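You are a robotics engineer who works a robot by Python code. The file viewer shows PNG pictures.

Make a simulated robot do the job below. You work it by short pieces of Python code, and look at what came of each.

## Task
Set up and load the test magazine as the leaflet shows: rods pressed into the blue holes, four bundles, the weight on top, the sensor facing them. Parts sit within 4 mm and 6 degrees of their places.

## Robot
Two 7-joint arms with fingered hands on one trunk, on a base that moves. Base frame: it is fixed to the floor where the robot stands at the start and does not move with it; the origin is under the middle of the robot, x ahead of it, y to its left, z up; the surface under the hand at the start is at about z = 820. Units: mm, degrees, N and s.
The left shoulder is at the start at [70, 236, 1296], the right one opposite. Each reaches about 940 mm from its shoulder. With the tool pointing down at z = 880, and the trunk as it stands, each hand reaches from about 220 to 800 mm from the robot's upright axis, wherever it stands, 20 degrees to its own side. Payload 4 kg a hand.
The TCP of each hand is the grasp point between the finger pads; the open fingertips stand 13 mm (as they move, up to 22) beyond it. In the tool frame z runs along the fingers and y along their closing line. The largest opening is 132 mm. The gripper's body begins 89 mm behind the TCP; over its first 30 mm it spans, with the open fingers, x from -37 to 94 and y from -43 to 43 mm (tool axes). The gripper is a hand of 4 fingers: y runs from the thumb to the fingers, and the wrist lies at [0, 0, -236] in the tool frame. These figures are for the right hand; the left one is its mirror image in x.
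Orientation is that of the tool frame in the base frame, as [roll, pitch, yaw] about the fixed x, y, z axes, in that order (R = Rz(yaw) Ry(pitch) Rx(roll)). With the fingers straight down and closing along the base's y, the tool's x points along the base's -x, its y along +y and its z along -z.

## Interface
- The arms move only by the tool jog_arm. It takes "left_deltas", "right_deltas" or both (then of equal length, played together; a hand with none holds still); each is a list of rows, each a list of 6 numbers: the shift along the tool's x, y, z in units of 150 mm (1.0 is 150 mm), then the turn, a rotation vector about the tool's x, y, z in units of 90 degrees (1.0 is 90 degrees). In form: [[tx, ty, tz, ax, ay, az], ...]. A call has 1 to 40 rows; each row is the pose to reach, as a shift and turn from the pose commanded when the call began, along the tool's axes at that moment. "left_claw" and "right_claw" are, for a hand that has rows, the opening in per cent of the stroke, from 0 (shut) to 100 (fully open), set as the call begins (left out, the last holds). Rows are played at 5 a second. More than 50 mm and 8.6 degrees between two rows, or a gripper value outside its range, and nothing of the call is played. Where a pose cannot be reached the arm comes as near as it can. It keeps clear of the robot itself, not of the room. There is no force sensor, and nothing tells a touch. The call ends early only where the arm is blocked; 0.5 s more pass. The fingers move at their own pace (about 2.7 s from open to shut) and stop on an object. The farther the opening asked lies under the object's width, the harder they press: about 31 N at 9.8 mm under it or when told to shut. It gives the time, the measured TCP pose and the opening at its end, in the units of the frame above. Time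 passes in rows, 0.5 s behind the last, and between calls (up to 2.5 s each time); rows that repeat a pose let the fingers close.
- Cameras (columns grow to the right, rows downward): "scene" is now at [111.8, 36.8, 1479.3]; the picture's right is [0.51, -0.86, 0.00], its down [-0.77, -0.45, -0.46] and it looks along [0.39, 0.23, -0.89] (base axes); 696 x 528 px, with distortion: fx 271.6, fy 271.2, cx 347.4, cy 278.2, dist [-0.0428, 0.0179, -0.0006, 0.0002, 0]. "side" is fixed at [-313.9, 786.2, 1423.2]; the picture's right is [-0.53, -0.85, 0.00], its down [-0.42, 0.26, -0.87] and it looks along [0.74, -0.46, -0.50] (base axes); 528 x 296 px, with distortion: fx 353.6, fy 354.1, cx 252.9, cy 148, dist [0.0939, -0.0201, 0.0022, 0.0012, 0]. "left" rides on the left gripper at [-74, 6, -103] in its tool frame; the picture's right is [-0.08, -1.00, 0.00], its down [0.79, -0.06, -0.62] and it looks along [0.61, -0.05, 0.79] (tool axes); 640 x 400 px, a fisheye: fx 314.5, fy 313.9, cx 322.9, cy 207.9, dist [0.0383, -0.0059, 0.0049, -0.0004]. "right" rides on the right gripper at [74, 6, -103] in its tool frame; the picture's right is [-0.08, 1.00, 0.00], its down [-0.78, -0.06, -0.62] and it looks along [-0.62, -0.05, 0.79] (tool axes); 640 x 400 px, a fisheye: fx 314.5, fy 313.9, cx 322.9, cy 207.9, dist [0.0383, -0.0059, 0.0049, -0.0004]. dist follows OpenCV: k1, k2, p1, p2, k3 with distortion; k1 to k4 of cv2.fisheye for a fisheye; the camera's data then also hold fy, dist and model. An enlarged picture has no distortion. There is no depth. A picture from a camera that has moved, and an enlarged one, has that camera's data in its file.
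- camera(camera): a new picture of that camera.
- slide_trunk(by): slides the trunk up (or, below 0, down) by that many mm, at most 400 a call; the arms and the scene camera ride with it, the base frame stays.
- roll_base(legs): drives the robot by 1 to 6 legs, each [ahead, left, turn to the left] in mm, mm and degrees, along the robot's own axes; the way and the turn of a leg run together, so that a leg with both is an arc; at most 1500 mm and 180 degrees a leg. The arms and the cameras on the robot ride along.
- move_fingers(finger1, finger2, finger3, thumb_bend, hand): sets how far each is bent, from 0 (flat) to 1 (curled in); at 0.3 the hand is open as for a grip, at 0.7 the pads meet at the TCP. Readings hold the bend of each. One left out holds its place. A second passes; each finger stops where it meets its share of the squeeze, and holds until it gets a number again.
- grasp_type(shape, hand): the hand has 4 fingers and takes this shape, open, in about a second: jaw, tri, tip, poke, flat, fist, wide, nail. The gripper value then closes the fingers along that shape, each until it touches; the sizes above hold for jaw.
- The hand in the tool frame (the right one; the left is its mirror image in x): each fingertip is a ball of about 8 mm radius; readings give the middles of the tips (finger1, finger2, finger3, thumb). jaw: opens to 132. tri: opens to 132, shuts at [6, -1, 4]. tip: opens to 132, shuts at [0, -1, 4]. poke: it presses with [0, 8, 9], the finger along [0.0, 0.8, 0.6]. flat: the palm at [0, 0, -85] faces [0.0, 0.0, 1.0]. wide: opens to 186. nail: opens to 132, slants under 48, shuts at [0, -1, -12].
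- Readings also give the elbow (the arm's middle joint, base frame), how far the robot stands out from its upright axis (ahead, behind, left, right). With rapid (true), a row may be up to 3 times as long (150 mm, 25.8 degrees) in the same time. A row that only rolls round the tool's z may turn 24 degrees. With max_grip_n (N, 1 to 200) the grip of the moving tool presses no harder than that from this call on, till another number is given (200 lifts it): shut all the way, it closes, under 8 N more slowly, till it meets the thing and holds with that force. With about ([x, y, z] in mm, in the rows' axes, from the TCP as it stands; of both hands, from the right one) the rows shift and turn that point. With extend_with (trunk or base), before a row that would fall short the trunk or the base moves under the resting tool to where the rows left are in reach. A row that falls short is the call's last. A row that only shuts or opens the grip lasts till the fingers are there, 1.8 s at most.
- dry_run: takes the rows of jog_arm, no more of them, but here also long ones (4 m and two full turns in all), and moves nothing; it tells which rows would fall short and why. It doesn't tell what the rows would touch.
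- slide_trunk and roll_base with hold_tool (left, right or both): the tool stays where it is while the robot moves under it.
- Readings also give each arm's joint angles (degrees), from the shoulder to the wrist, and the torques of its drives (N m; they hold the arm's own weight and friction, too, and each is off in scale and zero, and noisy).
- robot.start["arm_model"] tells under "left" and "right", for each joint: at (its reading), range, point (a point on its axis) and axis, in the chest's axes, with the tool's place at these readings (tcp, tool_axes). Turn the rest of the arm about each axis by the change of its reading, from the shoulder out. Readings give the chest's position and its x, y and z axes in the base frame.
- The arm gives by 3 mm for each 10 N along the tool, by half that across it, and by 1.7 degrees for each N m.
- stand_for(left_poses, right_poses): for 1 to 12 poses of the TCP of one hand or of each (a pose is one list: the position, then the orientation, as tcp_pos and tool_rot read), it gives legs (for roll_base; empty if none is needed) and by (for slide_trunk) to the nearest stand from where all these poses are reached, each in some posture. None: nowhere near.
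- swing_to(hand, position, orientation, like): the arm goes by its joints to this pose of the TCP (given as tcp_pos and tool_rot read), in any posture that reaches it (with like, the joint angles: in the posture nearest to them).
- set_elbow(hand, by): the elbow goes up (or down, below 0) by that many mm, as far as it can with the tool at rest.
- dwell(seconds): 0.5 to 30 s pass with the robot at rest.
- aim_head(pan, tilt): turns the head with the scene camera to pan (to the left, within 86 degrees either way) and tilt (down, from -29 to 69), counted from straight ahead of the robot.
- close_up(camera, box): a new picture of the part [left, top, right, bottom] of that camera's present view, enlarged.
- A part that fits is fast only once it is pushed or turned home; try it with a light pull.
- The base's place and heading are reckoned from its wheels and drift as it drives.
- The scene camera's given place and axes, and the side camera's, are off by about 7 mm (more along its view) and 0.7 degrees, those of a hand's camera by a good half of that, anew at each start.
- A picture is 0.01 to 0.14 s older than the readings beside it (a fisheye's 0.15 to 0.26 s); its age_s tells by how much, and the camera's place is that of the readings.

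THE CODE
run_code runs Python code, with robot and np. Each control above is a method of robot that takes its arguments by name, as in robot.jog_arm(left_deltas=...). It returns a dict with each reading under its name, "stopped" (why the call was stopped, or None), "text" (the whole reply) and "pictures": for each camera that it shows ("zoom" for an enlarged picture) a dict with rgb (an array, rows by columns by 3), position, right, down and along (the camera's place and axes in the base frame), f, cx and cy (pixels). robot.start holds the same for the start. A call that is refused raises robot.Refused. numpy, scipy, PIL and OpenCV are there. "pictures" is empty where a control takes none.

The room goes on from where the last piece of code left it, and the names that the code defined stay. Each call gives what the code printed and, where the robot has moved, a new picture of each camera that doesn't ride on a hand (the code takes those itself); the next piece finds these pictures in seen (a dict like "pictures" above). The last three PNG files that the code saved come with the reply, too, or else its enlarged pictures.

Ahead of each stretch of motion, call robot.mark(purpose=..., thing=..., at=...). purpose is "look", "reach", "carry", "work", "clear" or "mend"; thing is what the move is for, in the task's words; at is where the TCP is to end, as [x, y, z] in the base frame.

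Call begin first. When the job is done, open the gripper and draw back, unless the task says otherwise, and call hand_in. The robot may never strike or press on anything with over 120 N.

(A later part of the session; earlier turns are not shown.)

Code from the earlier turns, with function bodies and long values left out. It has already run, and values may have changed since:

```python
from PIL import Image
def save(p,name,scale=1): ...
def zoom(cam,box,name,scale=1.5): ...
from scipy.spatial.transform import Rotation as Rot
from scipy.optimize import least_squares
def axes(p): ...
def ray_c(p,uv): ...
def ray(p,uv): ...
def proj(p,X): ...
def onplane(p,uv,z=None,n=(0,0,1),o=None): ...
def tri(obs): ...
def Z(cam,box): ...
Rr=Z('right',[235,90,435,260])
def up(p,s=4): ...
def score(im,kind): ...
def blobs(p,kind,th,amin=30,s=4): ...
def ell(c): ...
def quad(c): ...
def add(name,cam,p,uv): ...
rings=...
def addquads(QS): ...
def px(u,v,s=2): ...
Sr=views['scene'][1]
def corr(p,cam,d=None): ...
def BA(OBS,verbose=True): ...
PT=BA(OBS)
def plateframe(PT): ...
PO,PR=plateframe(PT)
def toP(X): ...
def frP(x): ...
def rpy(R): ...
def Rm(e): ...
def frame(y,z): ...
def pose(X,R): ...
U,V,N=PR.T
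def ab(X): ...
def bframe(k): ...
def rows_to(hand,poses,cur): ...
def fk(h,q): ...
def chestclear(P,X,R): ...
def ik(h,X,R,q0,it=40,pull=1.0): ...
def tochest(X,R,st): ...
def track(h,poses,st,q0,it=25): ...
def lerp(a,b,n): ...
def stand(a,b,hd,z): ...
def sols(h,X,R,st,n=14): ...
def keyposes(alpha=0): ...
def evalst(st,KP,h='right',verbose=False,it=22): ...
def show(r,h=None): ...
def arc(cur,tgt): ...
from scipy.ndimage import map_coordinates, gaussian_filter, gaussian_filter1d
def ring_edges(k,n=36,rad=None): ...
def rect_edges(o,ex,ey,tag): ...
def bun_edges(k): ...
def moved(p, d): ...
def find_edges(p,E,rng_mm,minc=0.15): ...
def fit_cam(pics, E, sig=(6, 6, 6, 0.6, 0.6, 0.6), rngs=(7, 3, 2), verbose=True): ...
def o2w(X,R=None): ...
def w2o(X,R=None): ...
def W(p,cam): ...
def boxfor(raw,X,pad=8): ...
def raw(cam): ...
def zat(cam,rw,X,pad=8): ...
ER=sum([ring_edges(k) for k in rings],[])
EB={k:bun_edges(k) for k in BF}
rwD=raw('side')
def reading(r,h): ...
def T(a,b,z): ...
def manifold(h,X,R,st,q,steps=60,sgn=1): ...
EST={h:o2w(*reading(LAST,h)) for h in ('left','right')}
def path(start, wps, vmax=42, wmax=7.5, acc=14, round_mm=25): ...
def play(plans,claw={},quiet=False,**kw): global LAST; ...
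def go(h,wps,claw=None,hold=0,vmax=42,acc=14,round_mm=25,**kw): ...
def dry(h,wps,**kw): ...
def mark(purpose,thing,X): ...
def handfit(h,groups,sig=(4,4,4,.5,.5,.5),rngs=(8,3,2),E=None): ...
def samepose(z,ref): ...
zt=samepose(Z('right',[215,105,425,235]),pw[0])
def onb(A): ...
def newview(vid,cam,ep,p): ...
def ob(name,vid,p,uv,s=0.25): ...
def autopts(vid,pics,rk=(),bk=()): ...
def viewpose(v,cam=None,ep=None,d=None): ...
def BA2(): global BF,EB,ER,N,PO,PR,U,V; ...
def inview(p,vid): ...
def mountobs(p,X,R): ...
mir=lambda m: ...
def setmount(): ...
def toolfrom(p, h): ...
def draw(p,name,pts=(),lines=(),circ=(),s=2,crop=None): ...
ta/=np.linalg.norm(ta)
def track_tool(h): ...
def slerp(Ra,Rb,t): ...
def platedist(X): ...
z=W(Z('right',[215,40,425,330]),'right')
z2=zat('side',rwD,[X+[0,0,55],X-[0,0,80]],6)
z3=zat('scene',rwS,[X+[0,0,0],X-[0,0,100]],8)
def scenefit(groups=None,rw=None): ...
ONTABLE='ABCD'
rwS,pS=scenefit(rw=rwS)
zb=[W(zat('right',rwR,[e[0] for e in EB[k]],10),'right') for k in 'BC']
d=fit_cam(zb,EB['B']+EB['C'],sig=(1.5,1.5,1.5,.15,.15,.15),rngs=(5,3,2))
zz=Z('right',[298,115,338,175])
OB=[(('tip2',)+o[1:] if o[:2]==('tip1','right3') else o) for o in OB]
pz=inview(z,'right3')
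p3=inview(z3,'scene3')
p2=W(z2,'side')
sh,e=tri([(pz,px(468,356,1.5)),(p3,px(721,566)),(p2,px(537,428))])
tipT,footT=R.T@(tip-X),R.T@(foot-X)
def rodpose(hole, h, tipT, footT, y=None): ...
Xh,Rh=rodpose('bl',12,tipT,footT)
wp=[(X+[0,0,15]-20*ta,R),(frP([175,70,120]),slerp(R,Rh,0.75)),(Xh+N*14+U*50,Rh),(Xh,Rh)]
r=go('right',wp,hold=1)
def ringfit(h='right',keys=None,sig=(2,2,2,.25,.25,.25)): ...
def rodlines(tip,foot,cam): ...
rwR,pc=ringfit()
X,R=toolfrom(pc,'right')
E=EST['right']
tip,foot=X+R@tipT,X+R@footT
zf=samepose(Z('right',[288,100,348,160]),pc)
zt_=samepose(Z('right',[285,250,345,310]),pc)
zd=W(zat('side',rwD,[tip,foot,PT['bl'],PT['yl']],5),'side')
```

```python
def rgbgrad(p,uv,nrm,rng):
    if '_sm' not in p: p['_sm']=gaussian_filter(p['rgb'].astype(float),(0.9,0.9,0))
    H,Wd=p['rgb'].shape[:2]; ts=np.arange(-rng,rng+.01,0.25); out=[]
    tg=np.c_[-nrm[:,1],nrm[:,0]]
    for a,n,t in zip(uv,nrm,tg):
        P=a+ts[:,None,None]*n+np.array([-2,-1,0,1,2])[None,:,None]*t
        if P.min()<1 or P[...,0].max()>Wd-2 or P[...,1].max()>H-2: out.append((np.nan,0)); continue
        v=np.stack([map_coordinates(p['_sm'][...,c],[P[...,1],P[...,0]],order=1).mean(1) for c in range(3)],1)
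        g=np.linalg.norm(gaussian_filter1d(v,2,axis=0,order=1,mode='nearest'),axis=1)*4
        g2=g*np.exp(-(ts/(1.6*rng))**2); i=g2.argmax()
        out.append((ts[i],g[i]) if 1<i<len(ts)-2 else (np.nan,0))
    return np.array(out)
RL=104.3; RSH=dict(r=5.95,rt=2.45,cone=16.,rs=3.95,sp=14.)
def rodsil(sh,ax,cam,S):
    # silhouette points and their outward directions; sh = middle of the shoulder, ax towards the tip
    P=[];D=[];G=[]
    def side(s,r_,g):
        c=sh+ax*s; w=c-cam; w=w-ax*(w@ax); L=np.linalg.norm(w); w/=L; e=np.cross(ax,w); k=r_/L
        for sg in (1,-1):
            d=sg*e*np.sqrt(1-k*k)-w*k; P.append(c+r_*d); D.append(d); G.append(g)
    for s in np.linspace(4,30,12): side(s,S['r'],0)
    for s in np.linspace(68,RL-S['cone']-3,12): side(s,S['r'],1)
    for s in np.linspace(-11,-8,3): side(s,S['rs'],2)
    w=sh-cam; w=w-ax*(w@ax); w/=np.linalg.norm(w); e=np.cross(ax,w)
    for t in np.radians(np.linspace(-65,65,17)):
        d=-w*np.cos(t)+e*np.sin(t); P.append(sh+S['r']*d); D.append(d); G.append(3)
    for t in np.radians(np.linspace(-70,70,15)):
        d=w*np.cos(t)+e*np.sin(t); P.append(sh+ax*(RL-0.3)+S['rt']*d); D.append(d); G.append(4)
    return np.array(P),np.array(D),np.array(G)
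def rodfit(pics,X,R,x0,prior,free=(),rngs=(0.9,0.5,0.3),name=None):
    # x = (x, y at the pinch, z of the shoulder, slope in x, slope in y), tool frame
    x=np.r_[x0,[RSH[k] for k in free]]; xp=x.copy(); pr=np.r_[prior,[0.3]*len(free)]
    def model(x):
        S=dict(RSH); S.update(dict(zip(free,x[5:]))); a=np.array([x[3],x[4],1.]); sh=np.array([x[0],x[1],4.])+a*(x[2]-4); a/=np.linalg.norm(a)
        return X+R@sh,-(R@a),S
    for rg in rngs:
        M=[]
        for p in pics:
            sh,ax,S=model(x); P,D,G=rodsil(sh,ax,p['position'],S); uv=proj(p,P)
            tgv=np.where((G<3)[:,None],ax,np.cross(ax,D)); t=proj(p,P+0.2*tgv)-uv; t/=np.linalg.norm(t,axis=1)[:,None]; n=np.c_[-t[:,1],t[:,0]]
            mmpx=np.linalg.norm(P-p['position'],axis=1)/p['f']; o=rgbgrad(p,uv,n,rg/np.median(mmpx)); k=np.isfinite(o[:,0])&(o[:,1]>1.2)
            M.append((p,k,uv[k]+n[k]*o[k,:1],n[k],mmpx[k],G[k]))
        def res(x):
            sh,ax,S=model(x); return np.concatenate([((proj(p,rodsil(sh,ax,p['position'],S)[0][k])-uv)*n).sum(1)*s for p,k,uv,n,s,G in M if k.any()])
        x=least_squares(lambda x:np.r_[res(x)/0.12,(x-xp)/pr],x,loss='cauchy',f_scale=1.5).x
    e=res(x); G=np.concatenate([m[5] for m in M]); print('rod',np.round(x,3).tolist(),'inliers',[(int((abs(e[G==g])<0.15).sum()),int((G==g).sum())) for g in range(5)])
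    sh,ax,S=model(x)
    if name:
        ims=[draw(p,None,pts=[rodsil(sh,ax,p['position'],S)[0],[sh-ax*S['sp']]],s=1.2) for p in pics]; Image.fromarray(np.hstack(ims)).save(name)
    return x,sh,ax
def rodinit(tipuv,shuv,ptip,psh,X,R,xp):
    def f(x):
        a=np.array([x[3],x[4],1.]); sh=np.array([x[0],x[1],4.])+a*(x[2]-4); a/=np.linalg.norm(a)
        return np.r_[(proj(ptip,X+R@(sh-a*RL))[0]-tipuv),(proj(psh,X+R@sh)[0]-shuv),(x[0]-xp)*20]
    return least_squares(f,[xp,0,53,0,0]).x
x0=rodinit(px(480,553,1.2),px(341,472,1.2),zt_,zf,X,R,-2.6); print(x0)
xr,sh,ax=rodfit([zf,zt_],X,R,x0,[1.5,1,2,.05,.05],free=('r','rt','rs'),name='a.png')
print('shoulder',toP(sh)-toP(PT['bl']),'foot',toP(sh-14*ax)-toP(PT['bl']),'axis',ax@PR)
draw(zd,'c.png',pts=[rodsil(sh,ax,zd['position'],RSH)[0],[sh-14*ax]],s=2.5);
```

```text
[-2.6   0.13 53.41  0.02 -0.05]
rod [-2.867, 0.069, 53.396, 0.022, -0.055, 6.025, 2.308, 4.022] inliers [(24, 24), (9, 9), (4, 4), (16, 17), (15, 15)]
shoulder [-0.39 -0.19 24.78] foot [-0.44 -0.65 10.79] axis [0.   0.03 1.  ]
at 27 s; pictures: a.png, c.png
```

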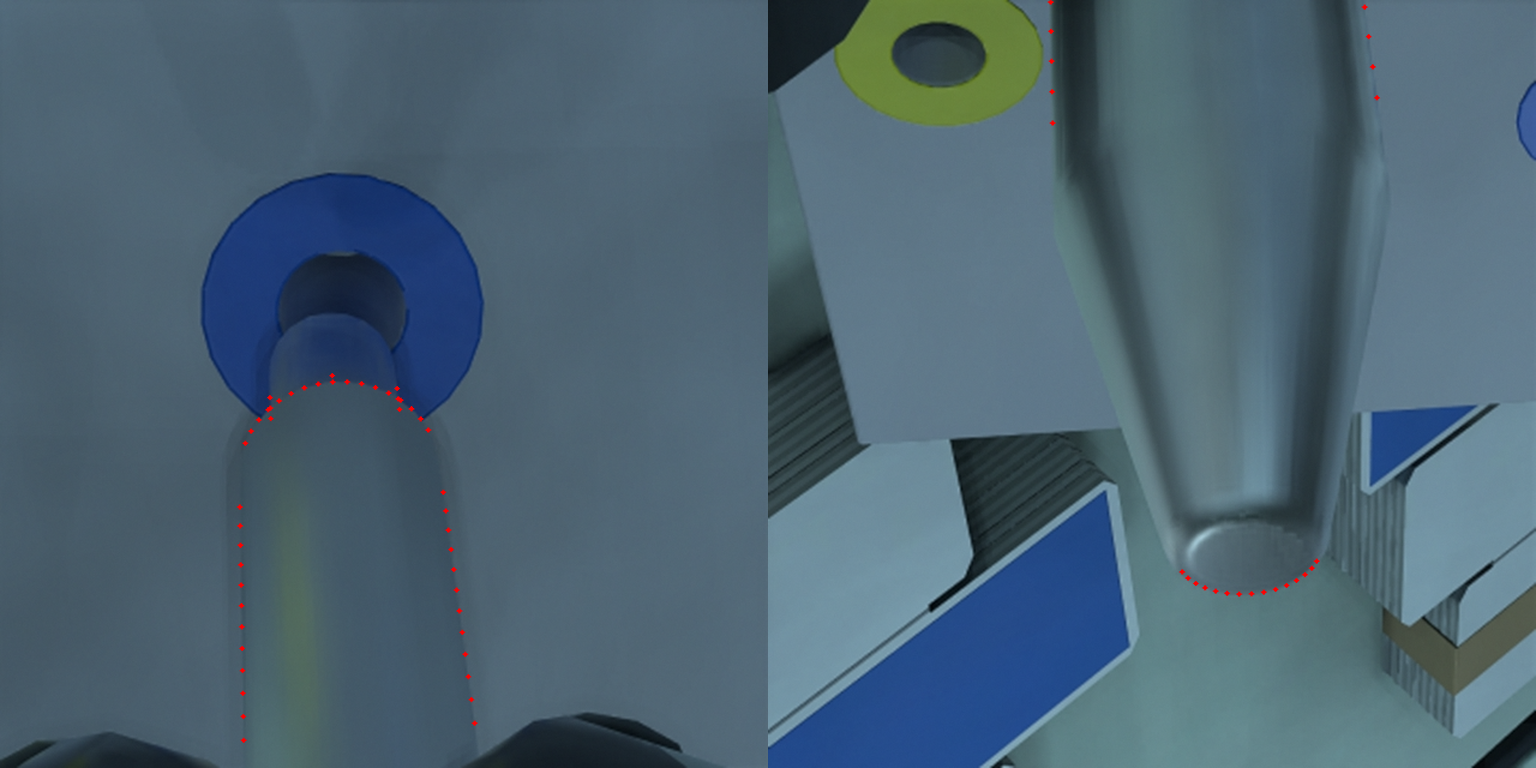

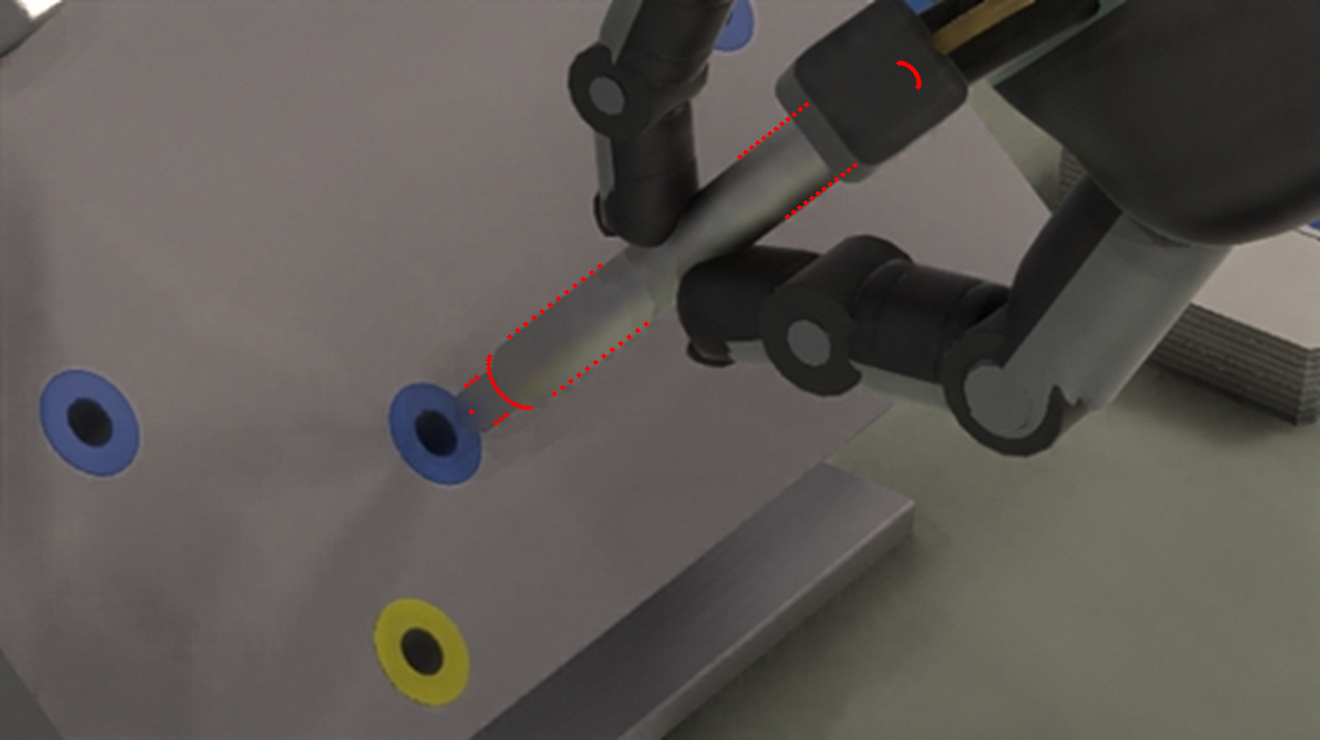

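```python
RSH.update(r=6.0,rt=2.3,rs=4.0)
def sidefit(keys=None):
    E=sum([ring_edges(k) for k in (keys or rings)],[]); z=W(zat('side',rwD,[e[0] for e in E],4),'side')
    d=fit_cam([z],E,sig=(1,1,1,.05,.05,.05),rngs=(3,2)); return moved(z,d)
pD=sidefit(['bL','bl','yL','yl'])
zd=samepose(zat('side',rwD,[sh+20*ax,PT['bl']],5),pD)
def enh(p,g=3):
    q=dict(p); im=p['rgb'].astype(float); im=gaussian_filter(im,(1,1,0)); q['rgb']=np.clip((im-im.mean((0,1)))*g+128,0,255); return q
a=draw(enh(zd),None,s=2); b=draw(enh(zd),None,pts=[rodsil(sh,ax,zd['position'],RSH)[0],[sh-14*ax],[e[0] for e in ring_edges('bl')]],s=2)
Image.fromarray(np.vstack([a,b])).save('a.png')
```

```text
fit [ 0.47 -0.3  -0.11  0.02 -0.02  0.  ] med 0.05 {'bL': 36, 'bl': 35, 'yL': 36, 'yl': 36}
at 27 s; pictures: a.png
```

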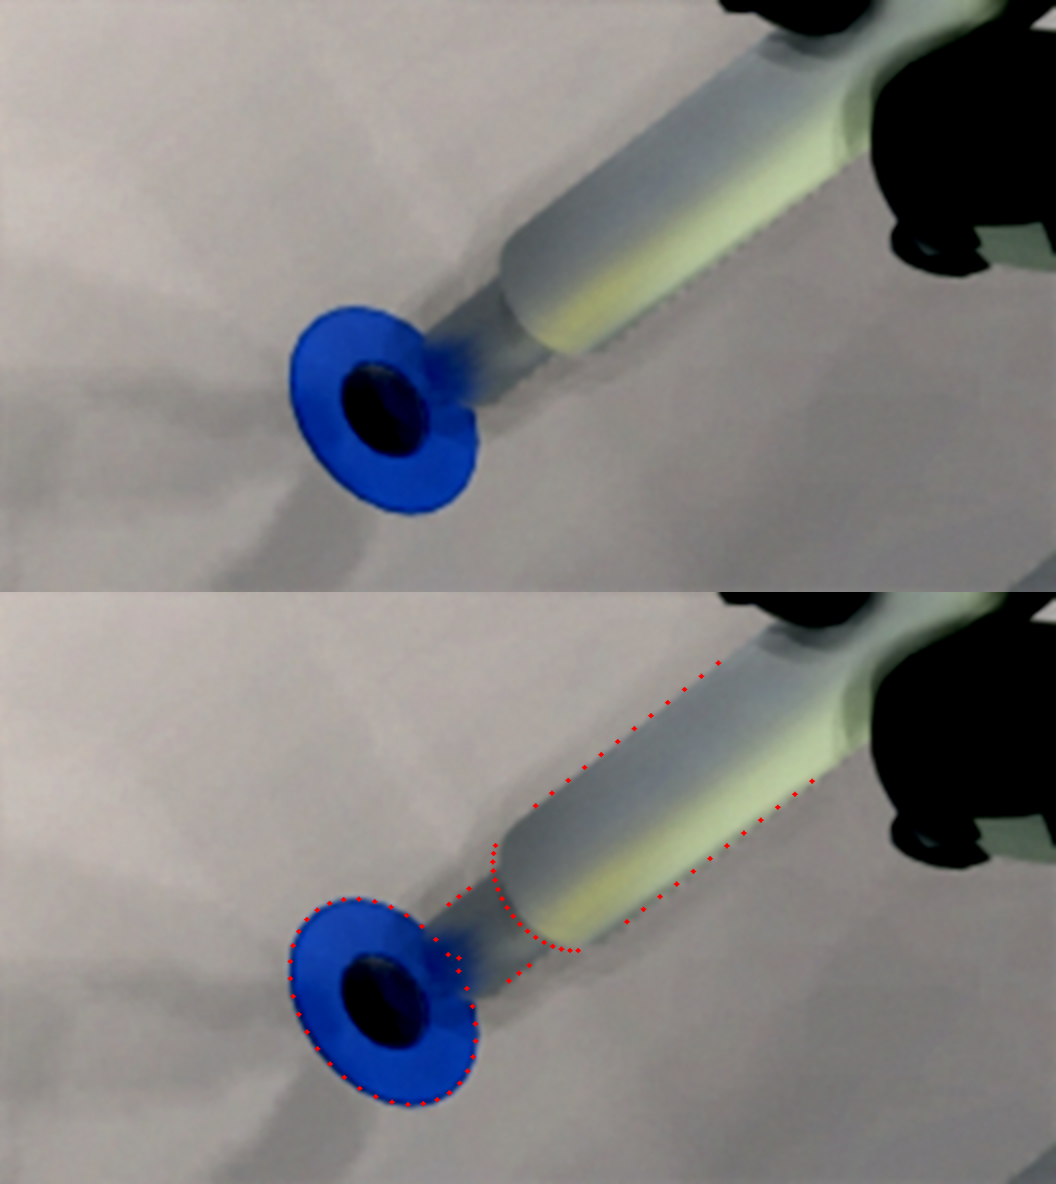

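```python
for RL in (104.3,103.5,103,102.3):
    xr,sh,ax=rodfit([zf,zt_,zd],X,R,xr[:5],[3,1,3,.05,.05],free=('r',),rngs=(1.0,0.7,0.6))
    print(RL,'shoulder',toP(sh)-toP(PT['bl']),'foot',toP(sh-14*ax)-toP(PT['bl']),'axis',np.round(ax@PR,3).tolist())
```

```text
rod [-1.337, 0.09, 51.85, 0.007, -0.055, 5.895] inliers [(36, 48), (6, 7), (10, 12), (29, 34), (14, 15)]
104.3 shoulder [-1.21 -0.15 26.31] foot [-1.06 -0.62 12.32] axis [-0.011, 0.033, 0.999]
rod [-1.943, 0.065, 51.882, 0.019, -0.055, 5.927] inliers [(41, 48), (6, 7), (10, 12), (30, 34), (14, 15)]
103.5 shoulder [-1.18 -0.17 26.28] foot [-1.2  -0.63 12.29] axis [0.001, 0.033, 0.999]
rod [-2.329, 0.047, 51.906, 0.027, -0.055, 5.942] inliers [(41, 48), (7, 9), (10, 12), (29, 34), (14, 15)]
103 shoulder [-1.18 -0.17 26.26] foot [-1.3  -0.63 12.27] axis [0.009, 0.033, 0.999]
rod [-2.898, 0.03, 51.961, 0.039, -0.054, 5.956] inliers [(40, 48), (7, 9), (10, 12), (29, 34), (14, 15)]
102.3 shoulder [-1.16 -0.17 26.2 ] foot [-1.46 -0.62 12.21] axis [0.021, 0.032, 0.999]
at 27 s; pictures: none, as the robot has not moved
```

```python
RL=103.5; RSH.update(r=5.93)
xr,sh,ax=rodfit([zf,zt_,zd],X,R,xr[:5],[3,1,3,.05,.05],rngs=(1.0,0.7,0.6))
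EST['right']=(X,R)
def rodT(xr):
    a=np.array([xr[3],xr[4],1.]); sh=np.array([xr[0],xr[1],4.])+a*(xr[2]-4); a/=np.linalg.norm(a); return sh-a*RL,sh+a*14
def rodlook(hole,xr,keys=None,side=True,init=None,rngs=(1.2,0.8,0.6)):
    global zf,zt_,zd,rwR,pc
    rwR,pc=ringfit(keys=keys); X,R=toolfrom(pc,'right'); E=EST['right']; print('tool-est',E[1].T@(X-E[0]),np.degrees(Rot.from_matrix(E[1].T@R).as_rotvec()))
    tipT,footT=rodT(xr); 
    zf=samepose(Z('right',[288,102,348,162]),pc); zt_=samepose(Z('right',[283,245,353,315]),pc)
    pics=[zf,zt_]
    if side: zd=samepose(zat('side',rwD,[X+R@footT+34*N,X+R@footT-12*N],5),pD); pics.append(zd)
    xr,sh,ax=rodfit(pics,X,R,xr[:5],[1.5,1,2,.05,.05],rngs=rngs)
    print('shoulder',toP(sh)-toP(PT[hole]),'foot',toP(sh-14*ax)-toP(PT[hole]),'axis',np.round(ax@PR,3).tolist())
    ims=[draw(p,None,pts=[rodsil(sh,ax,p['position'],RSH)[0],[sh-ax*14]],s=1.0) for p in pics[:2]]; im=np.hstack(ims)
    if side:
        b=draw(enh(zd,2),None,pts=[rodsil(sh,ax,zd['position'],RSH)[0],[sh-14*ax]],s=im.shape[1]/zd['rgb'].shape[1]); im=np.vstack([im,b[:,:im.shape[1]]])
    Image.fromarray(im).save('a.png'); return xr,(X,R)
tgt=rodpose('bl',1.5,*rodT(xr))
r=go('right',[tgt+(5,)],hold=1)
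xr,TT=rodlook('bl',xr)
```

```text
rod [-1.939, 0.064, 51.866, 0.019, -0.055] inliers [(41, 48), (8, 9), (10, 12), (30, 34), (15, 15)]
right rows 4 stopped None meas-est(tool) [-0.78  1.29 -1.  ] [-0.08 -0.04  0.24] gap 8.5 q [ 36.  21. -84. 108. -44. -98. 138.] chest z 1443.7
fit [-0.04 -1.98  0.49 -0.06 -0.19  0.01] med 0.1 {'bL': 32, 'bR': 87, 'bl': 27, 'yR': 72, 'yl': 36, 'yr': 61}
tool-est [-1.09  1.19  0.16] [-0.15 -0.17  0.14]
rod [-2.302, 0.1, 52.187, 0.036, -0.065] inliers [(31, 42), (5, 9), (9, 12), (32, 32), (12, 15)]
shoulder [ 0.82  0.89 15.08] foot [0.63 0.8  1.08] axis [0.013, 0.007, 1.0]
at 28 s; pictures: scene, side, a.png
```

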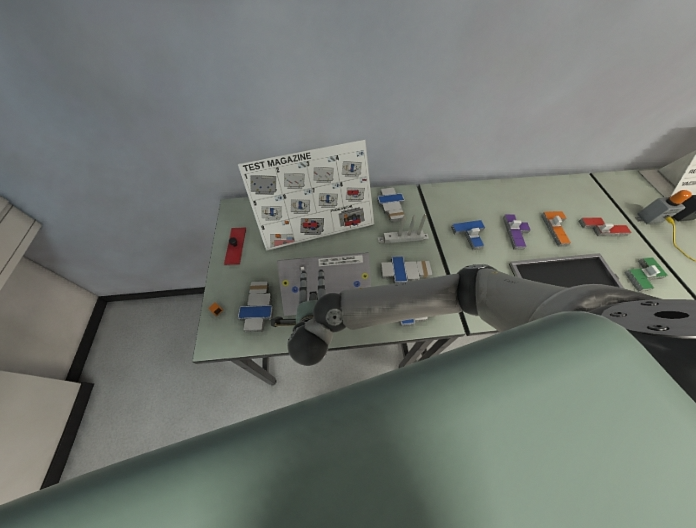

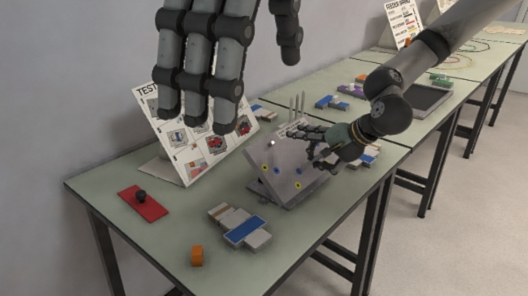

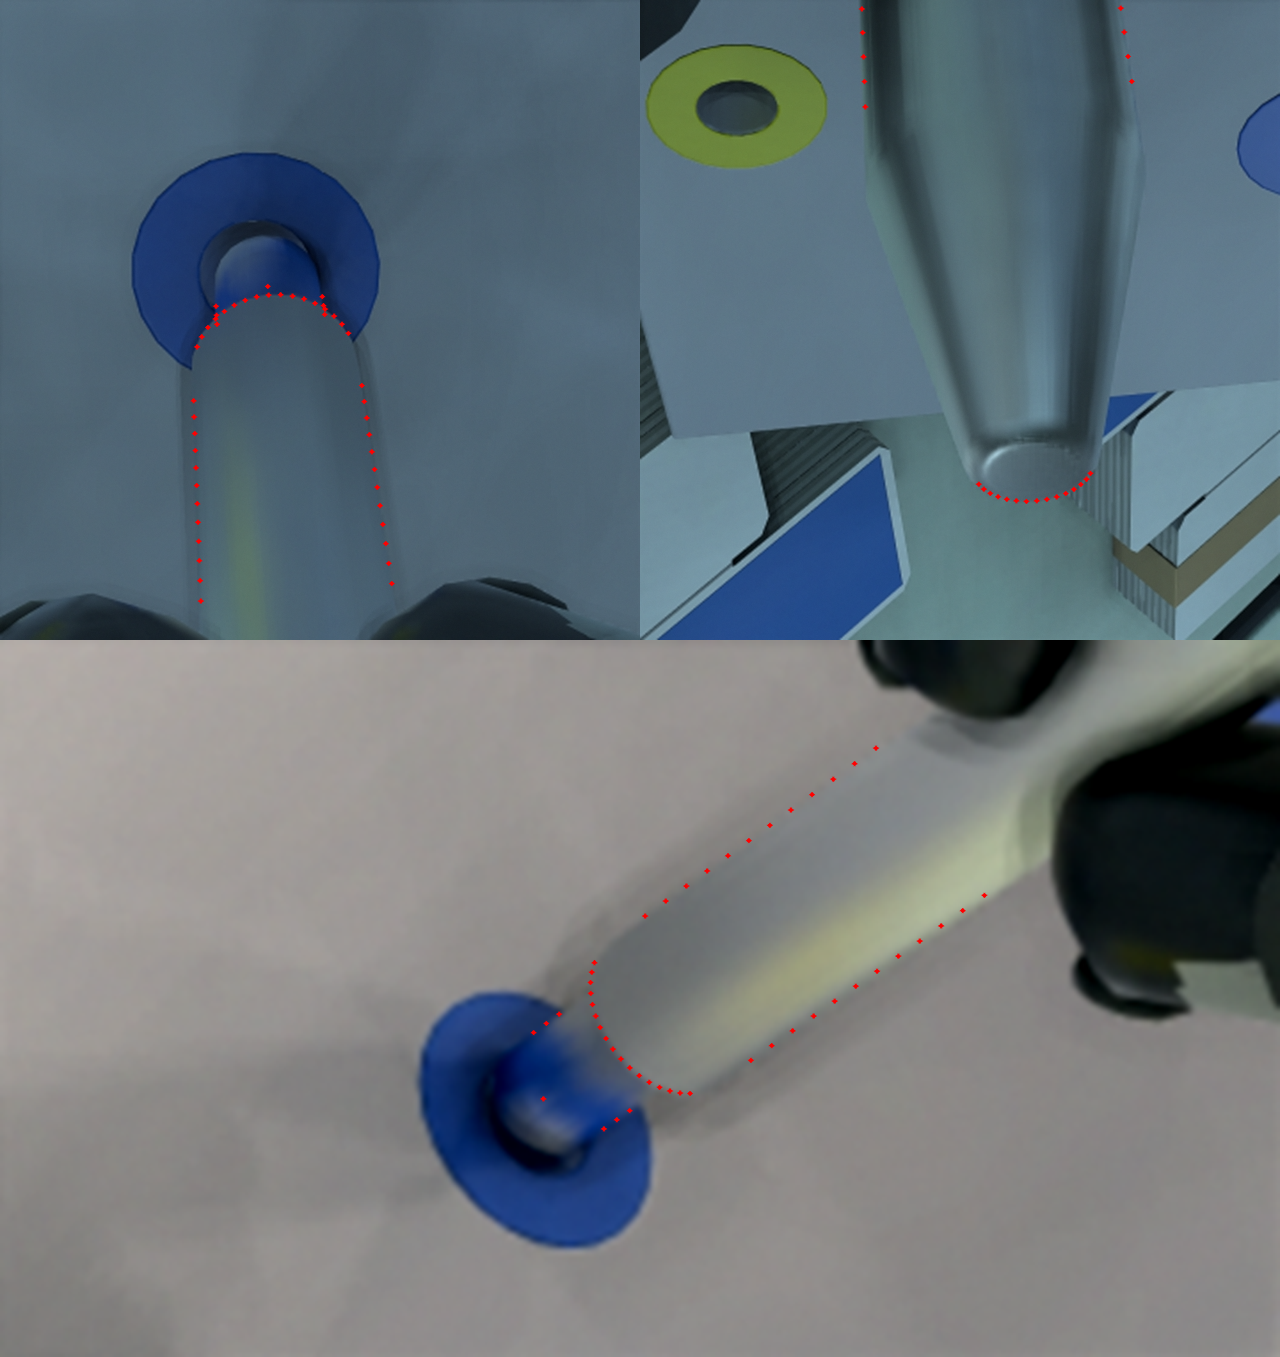

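```python
EST['right']=TT; X,R=TT
mark('work','rod',PT['bl']+N*52)
c=-0.5*U-0.65*V
r=play({'right':[(X+c-0.5*N,R),(X+c-3*N,R),(X+c-6*N,R)]})
xr,TT=rodlook('bl',xr)
```

```text
right rows 3 stopped None meas-est(tool) [ 1.72  1.66 -0.82] [0.07 0.13 0.1 ] gap 8.5 q [ 36.  21. -85. 108. -43. -97. 138.] chest z 1444.4
fit [-0.93 -2.05  0.86 -0.03 -0.18 -0.01] med 0.1 {'bL': 36, 'bR': 87, 'bl': 26, 'yR': 72, 'yl': 36, 'yr': 61}
tool-est [ 0.51 -0.46 -2.23] [-0.03  0.01  0.02]
rod [-3.618, 0.059, 53.428, 0.045, -0.056] inliers [(24, 48), (5, 9), (5, 12), (32, 34), (12, 15)]
shoulder [ 0.58  0.07 10.07] foot [ 0.27  0.1  -3.93] axis [0.023, -0.002, 1.0]
at 29 s; pictures: scene, side, a.png
```

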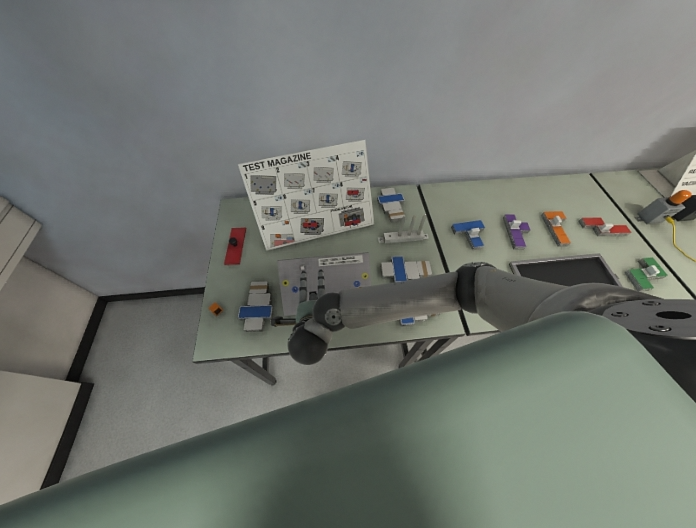

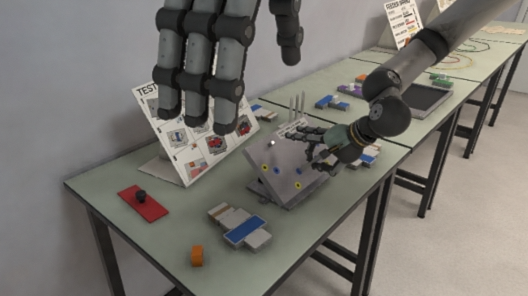

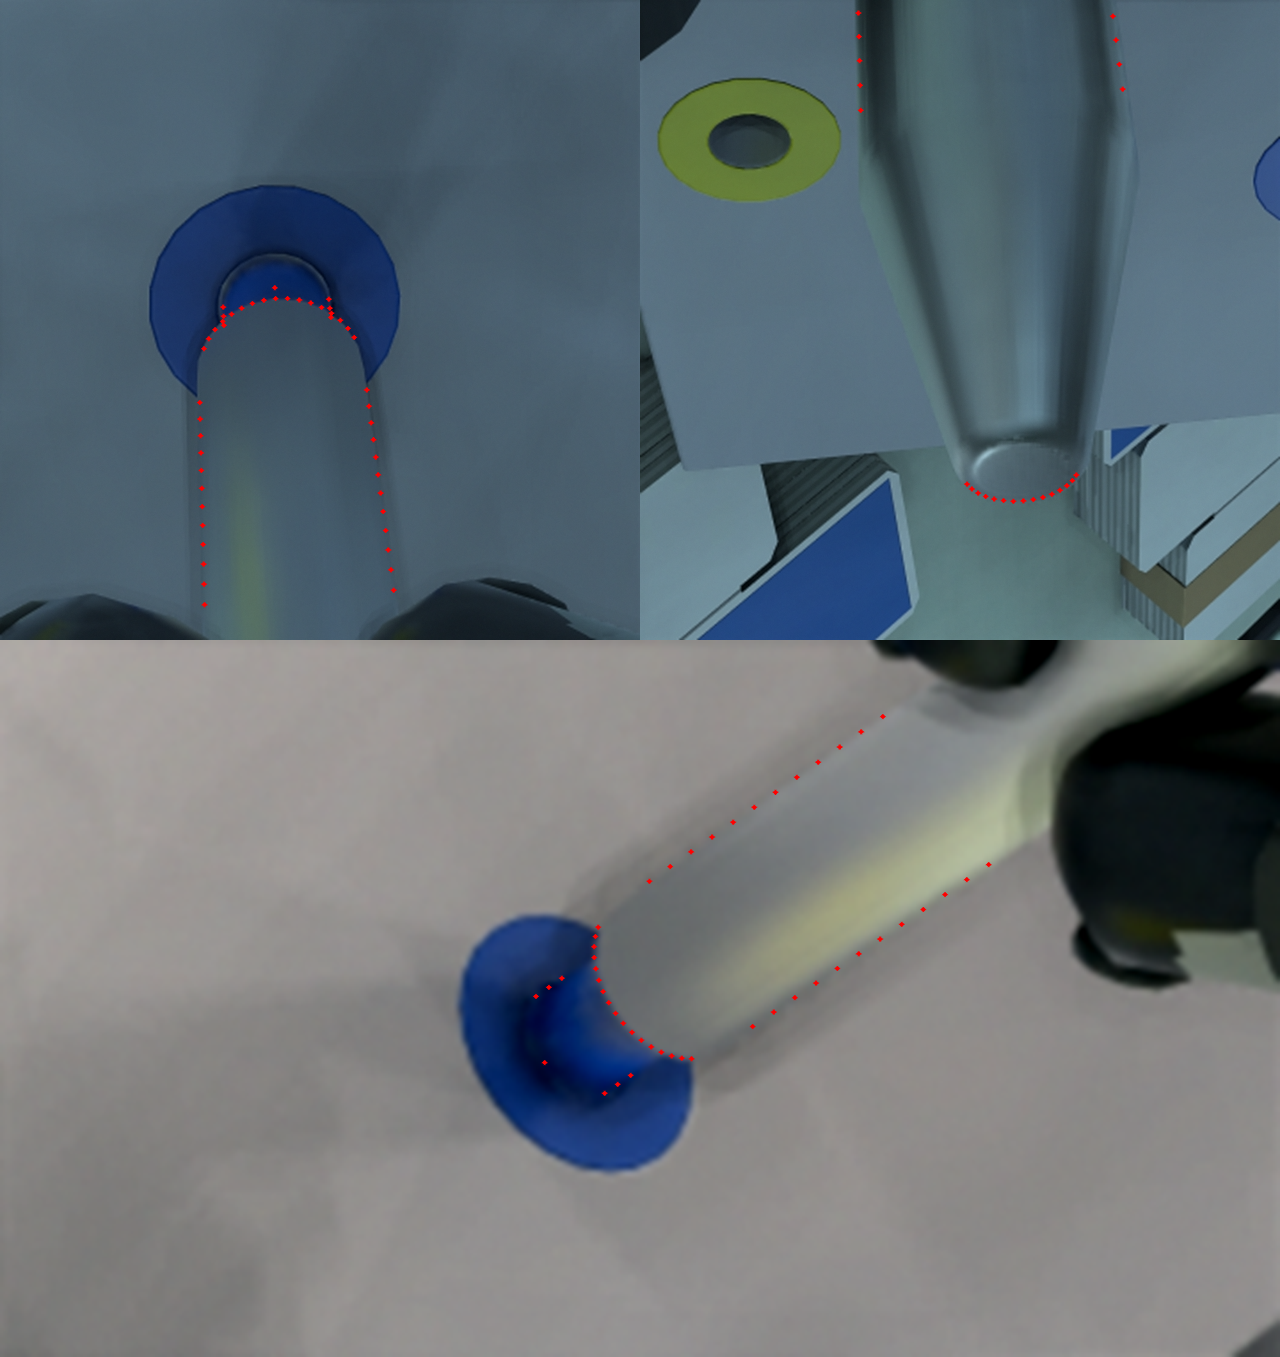

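```python
X,R=EST['right']; c=-0.4*U
r=play({'right':[(X+c*min(1,d/6)-d*N,R) for d in (3,6,9,11.5,13.5,15)]}); print(r['right_fingertips'],r['right_joint torques'])
xr2=xr.copy(); xr2[2]-=1; xr2,TT=rodlook('bl',xr2,rngs=(2,1,0.6))
```

```text
right rows 6 stopped None meas-est(tool) [ 1.79  0.33 -5.62] [0.07 0.2  0.03] gap 9.1 q [ 39.  21. -87. 105. -43. -95. 140.] chest z 1444.2
[[23.2, 87.2, -0.3], [-0.5, 10.0, 3.7], [-23.0, 86.3, 0.1], [0.3, -11.1, 2.2]] [15.04, 2.16, 6.55, 3.15, 0.84, -0.42, -0.1]
fit [ 0.03 -0.33  1.78 -0.07 -0.15 -0.09] med 0.1 {'bL': 36, 'bR': 84, 'bl': 26, 'yR': 72, 'yl': 36, 'yr': 59}
tool-est [ 1.77 -0.26 -5.27] [-0.02  0.09 -0.01]
rod [-3.078, 0.089, 52.248, 0.081, -0.059] inliers [(24, 48), (11, 11), (0, 4), (16, 32), (7, 11)]
shoulder [-3.48 -0.03 -0.79] foot [ -4.32  -0.05 -14.76] axis [0.06, 0.001, 0.998]
at 31 s; pictures: scene, side, a.png
```

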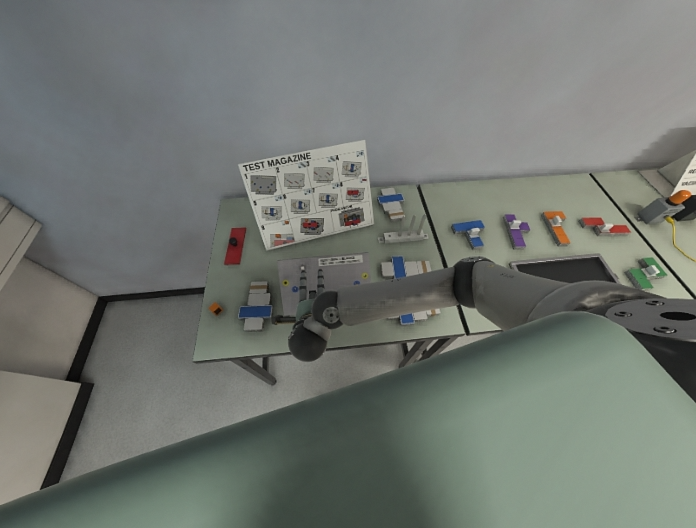

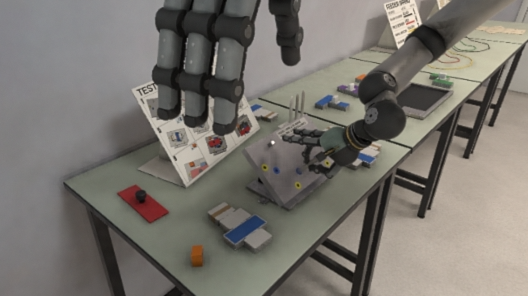

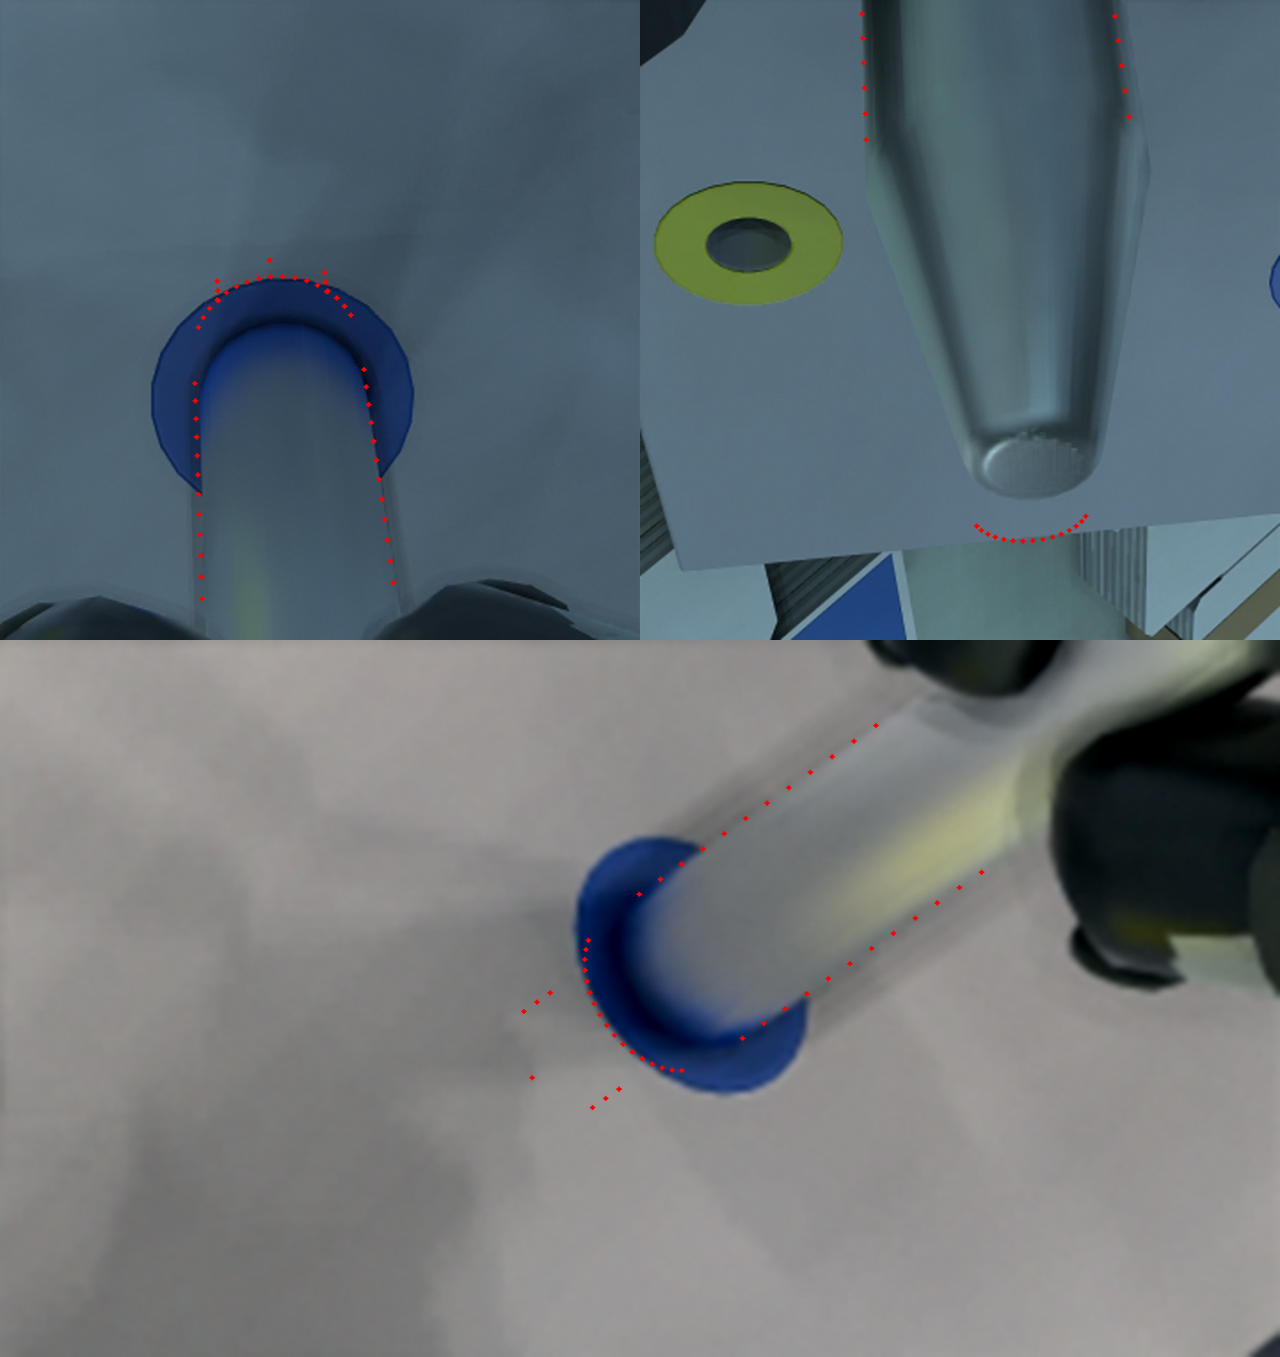

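```python
zseat=zf; TTseat=TT
X,R=EST['right']
r=play({'right':[(X+d*N,R) for d in (4,7,8)]}); print(r['right_fingertips'],r['right_joint torques'])
def seatlook(hole,keys=None):
    global rwR,pc
    rwR,pc=ringfit(keys=keys); X,R=toolfrom(pc,'right'); E=EST['right']; print('tool-est',E[1].T@(X-E[0]),'tool',toP(X)-toP(PT[hole]))
    z=samepose(zat('right',rwR,[e[0] for e in ring_edges(hole)],8),pc); zd=samepose(zat('side',rwD,[PT[hole]+20*N,PT[hole]-10*N],5),pD)
    a=draw(z,None,pts=[rodsil(PT[hole],N,z['position'],RSH)[0]],s=1); b=draw(enh(zd,2),None,pts=[rodsil(PT[hole],N,zd['position'],RSH)[0]],s=640/zd['rgb'].shape[0])
    Image.fromarray(np.hstack([a,b[:640]])).save('a.png'); return X,R
TT=seatlook('bl'); print('before',toP(TTseat[0])-toP(PT['bl']))
```

```text
right rows 3 stopped None meas-est(tool) [0.6  1.28 1.23] [ 0.07 -0.01  0.1 ] gap 8.6 q [ 38.  21. -87. 106. -43. -96. 139.] chest z 1443.7
[[23.2, 87.2, -0.3], [-0.5, 10.0, 3.7], [-23.0, 86.3, 0.1], [0.1, -11.6, 2.0]] [15.35, -1.66, 5.48, 7.26, 0.89, -0.8, -0.12]
fit [ 0.32 -0.55  0.31 -0.02 -0.11  0.07] med 0.1 {'bL': 36, 'bR': 85, 'bl': 26, 'yR': 72, 'yl': 36, 'yr': 59}
tool-est [0.22 0.01 2.1 ] tool [-2.    0.4  52.23]
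before [-3.71 -0.29 51.54]
at 31 s; pictures: scene, side, a.png
```

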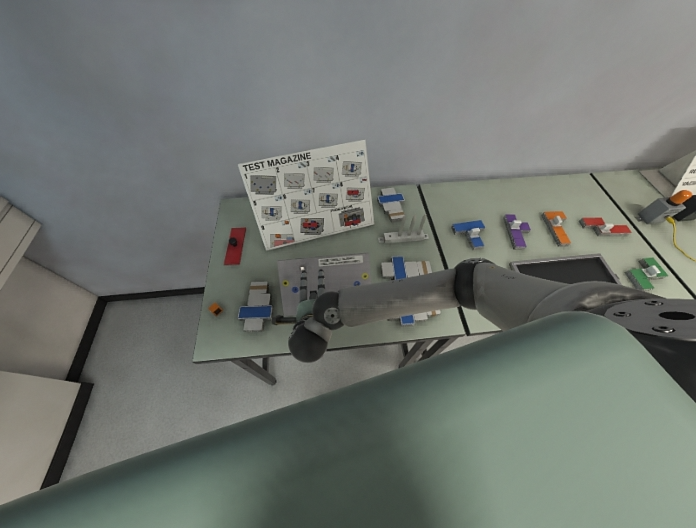

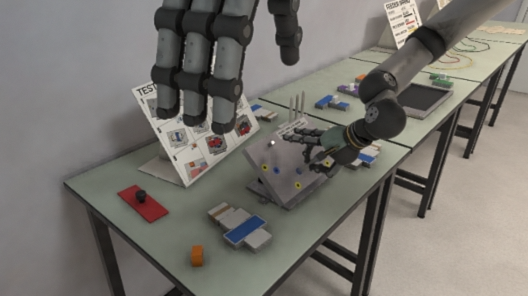

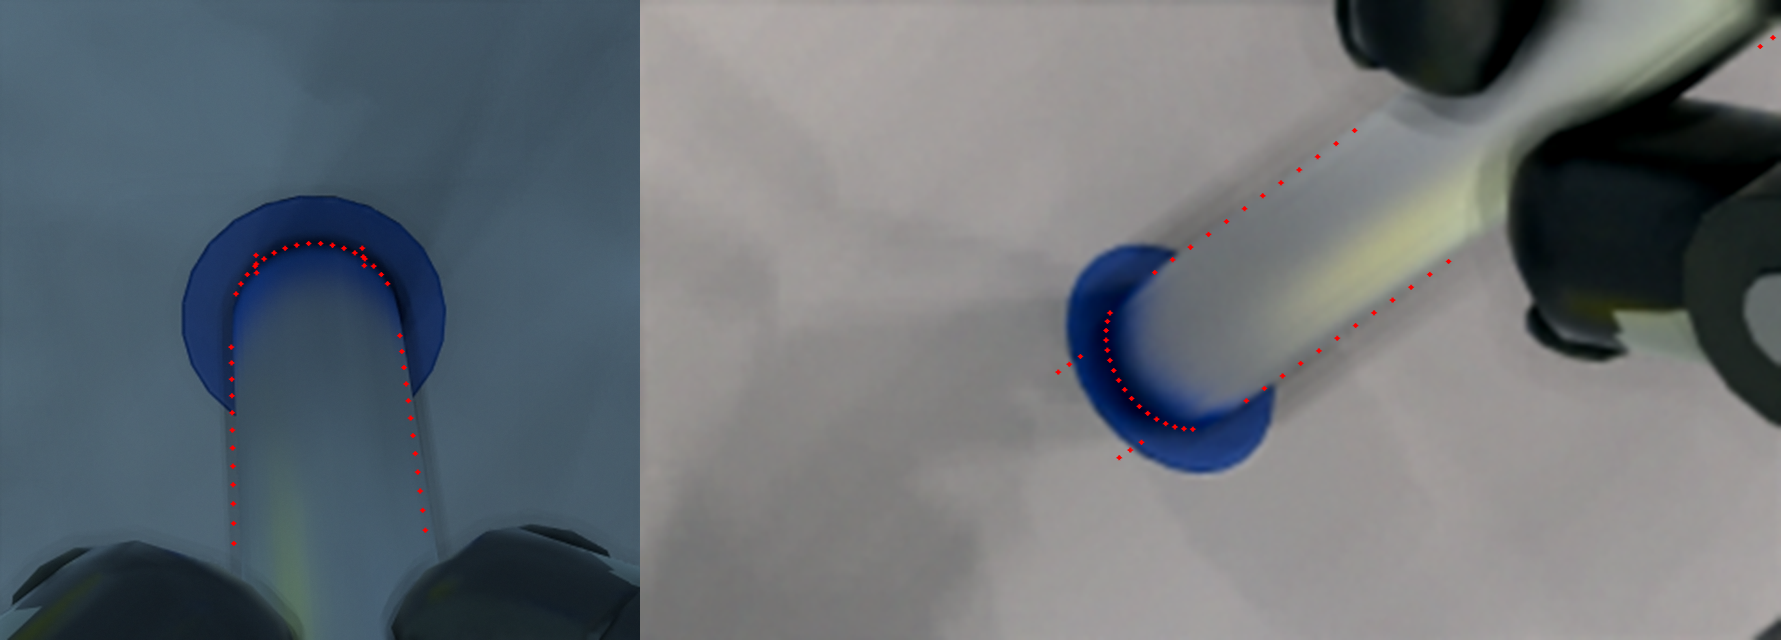

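```python
pressed=[zseat,zt_,zd]
X,R=TTseat
x0=rodinit((1035-640,461),(283,398),zt_,zseat,X,R,-3.3); print(x0)
xa,sh,ax=rodfit(pressed,X,R,x0,[1.5,1,2,.05,.05],rngs=(0.7,0.5,0.4)); print('pressed: shoulder',toP(sh)-toP(PT['bl']),np.round(ax@PR,3).tolist())
ims=[draw(p,None,pts=[rodsil(sh,ax,p['position'],RSH)[0]],s=1.0) for p in pressed[:2]]
X,R=TT
zf=samepose(Z('right',[288,102,348,162]),pc); zt_=samepose(Z('right',[283,245,353,315]),pc); zd=samepose(zat('side',rwD,[PT['bl']+34*N,PT['bl']-12*N],5),pD)
ims+=[zf['rgb'],zt_['rgb']]
Image.fromarray(np.vstack([np.hstack(ims[:2]),np.hstack(ims[2:])]).astype('uint8')).save('a.png')
Image.fromarray(np.vstack([draw(enh(p,2),None,pts=[rodsil(PT['bl'],N,p['position'],RSH)[0]],s=2) for p in (pressed[2],zd)])).save('b.png')
```

```text
[-3.3   0.34 52.52  0.01 -0.06]
rod [-1.953, 0.304, 50.601, -0.006, -0.063] inliers [(30, 47), (9, 9), (6, 10), (29, 34), (15, 15)]
pressed: shoulder [-0.43  0.02  0.93] [-0.027, 0.005, 1.0]
at 31 s; pictures: a.png, b.png
```

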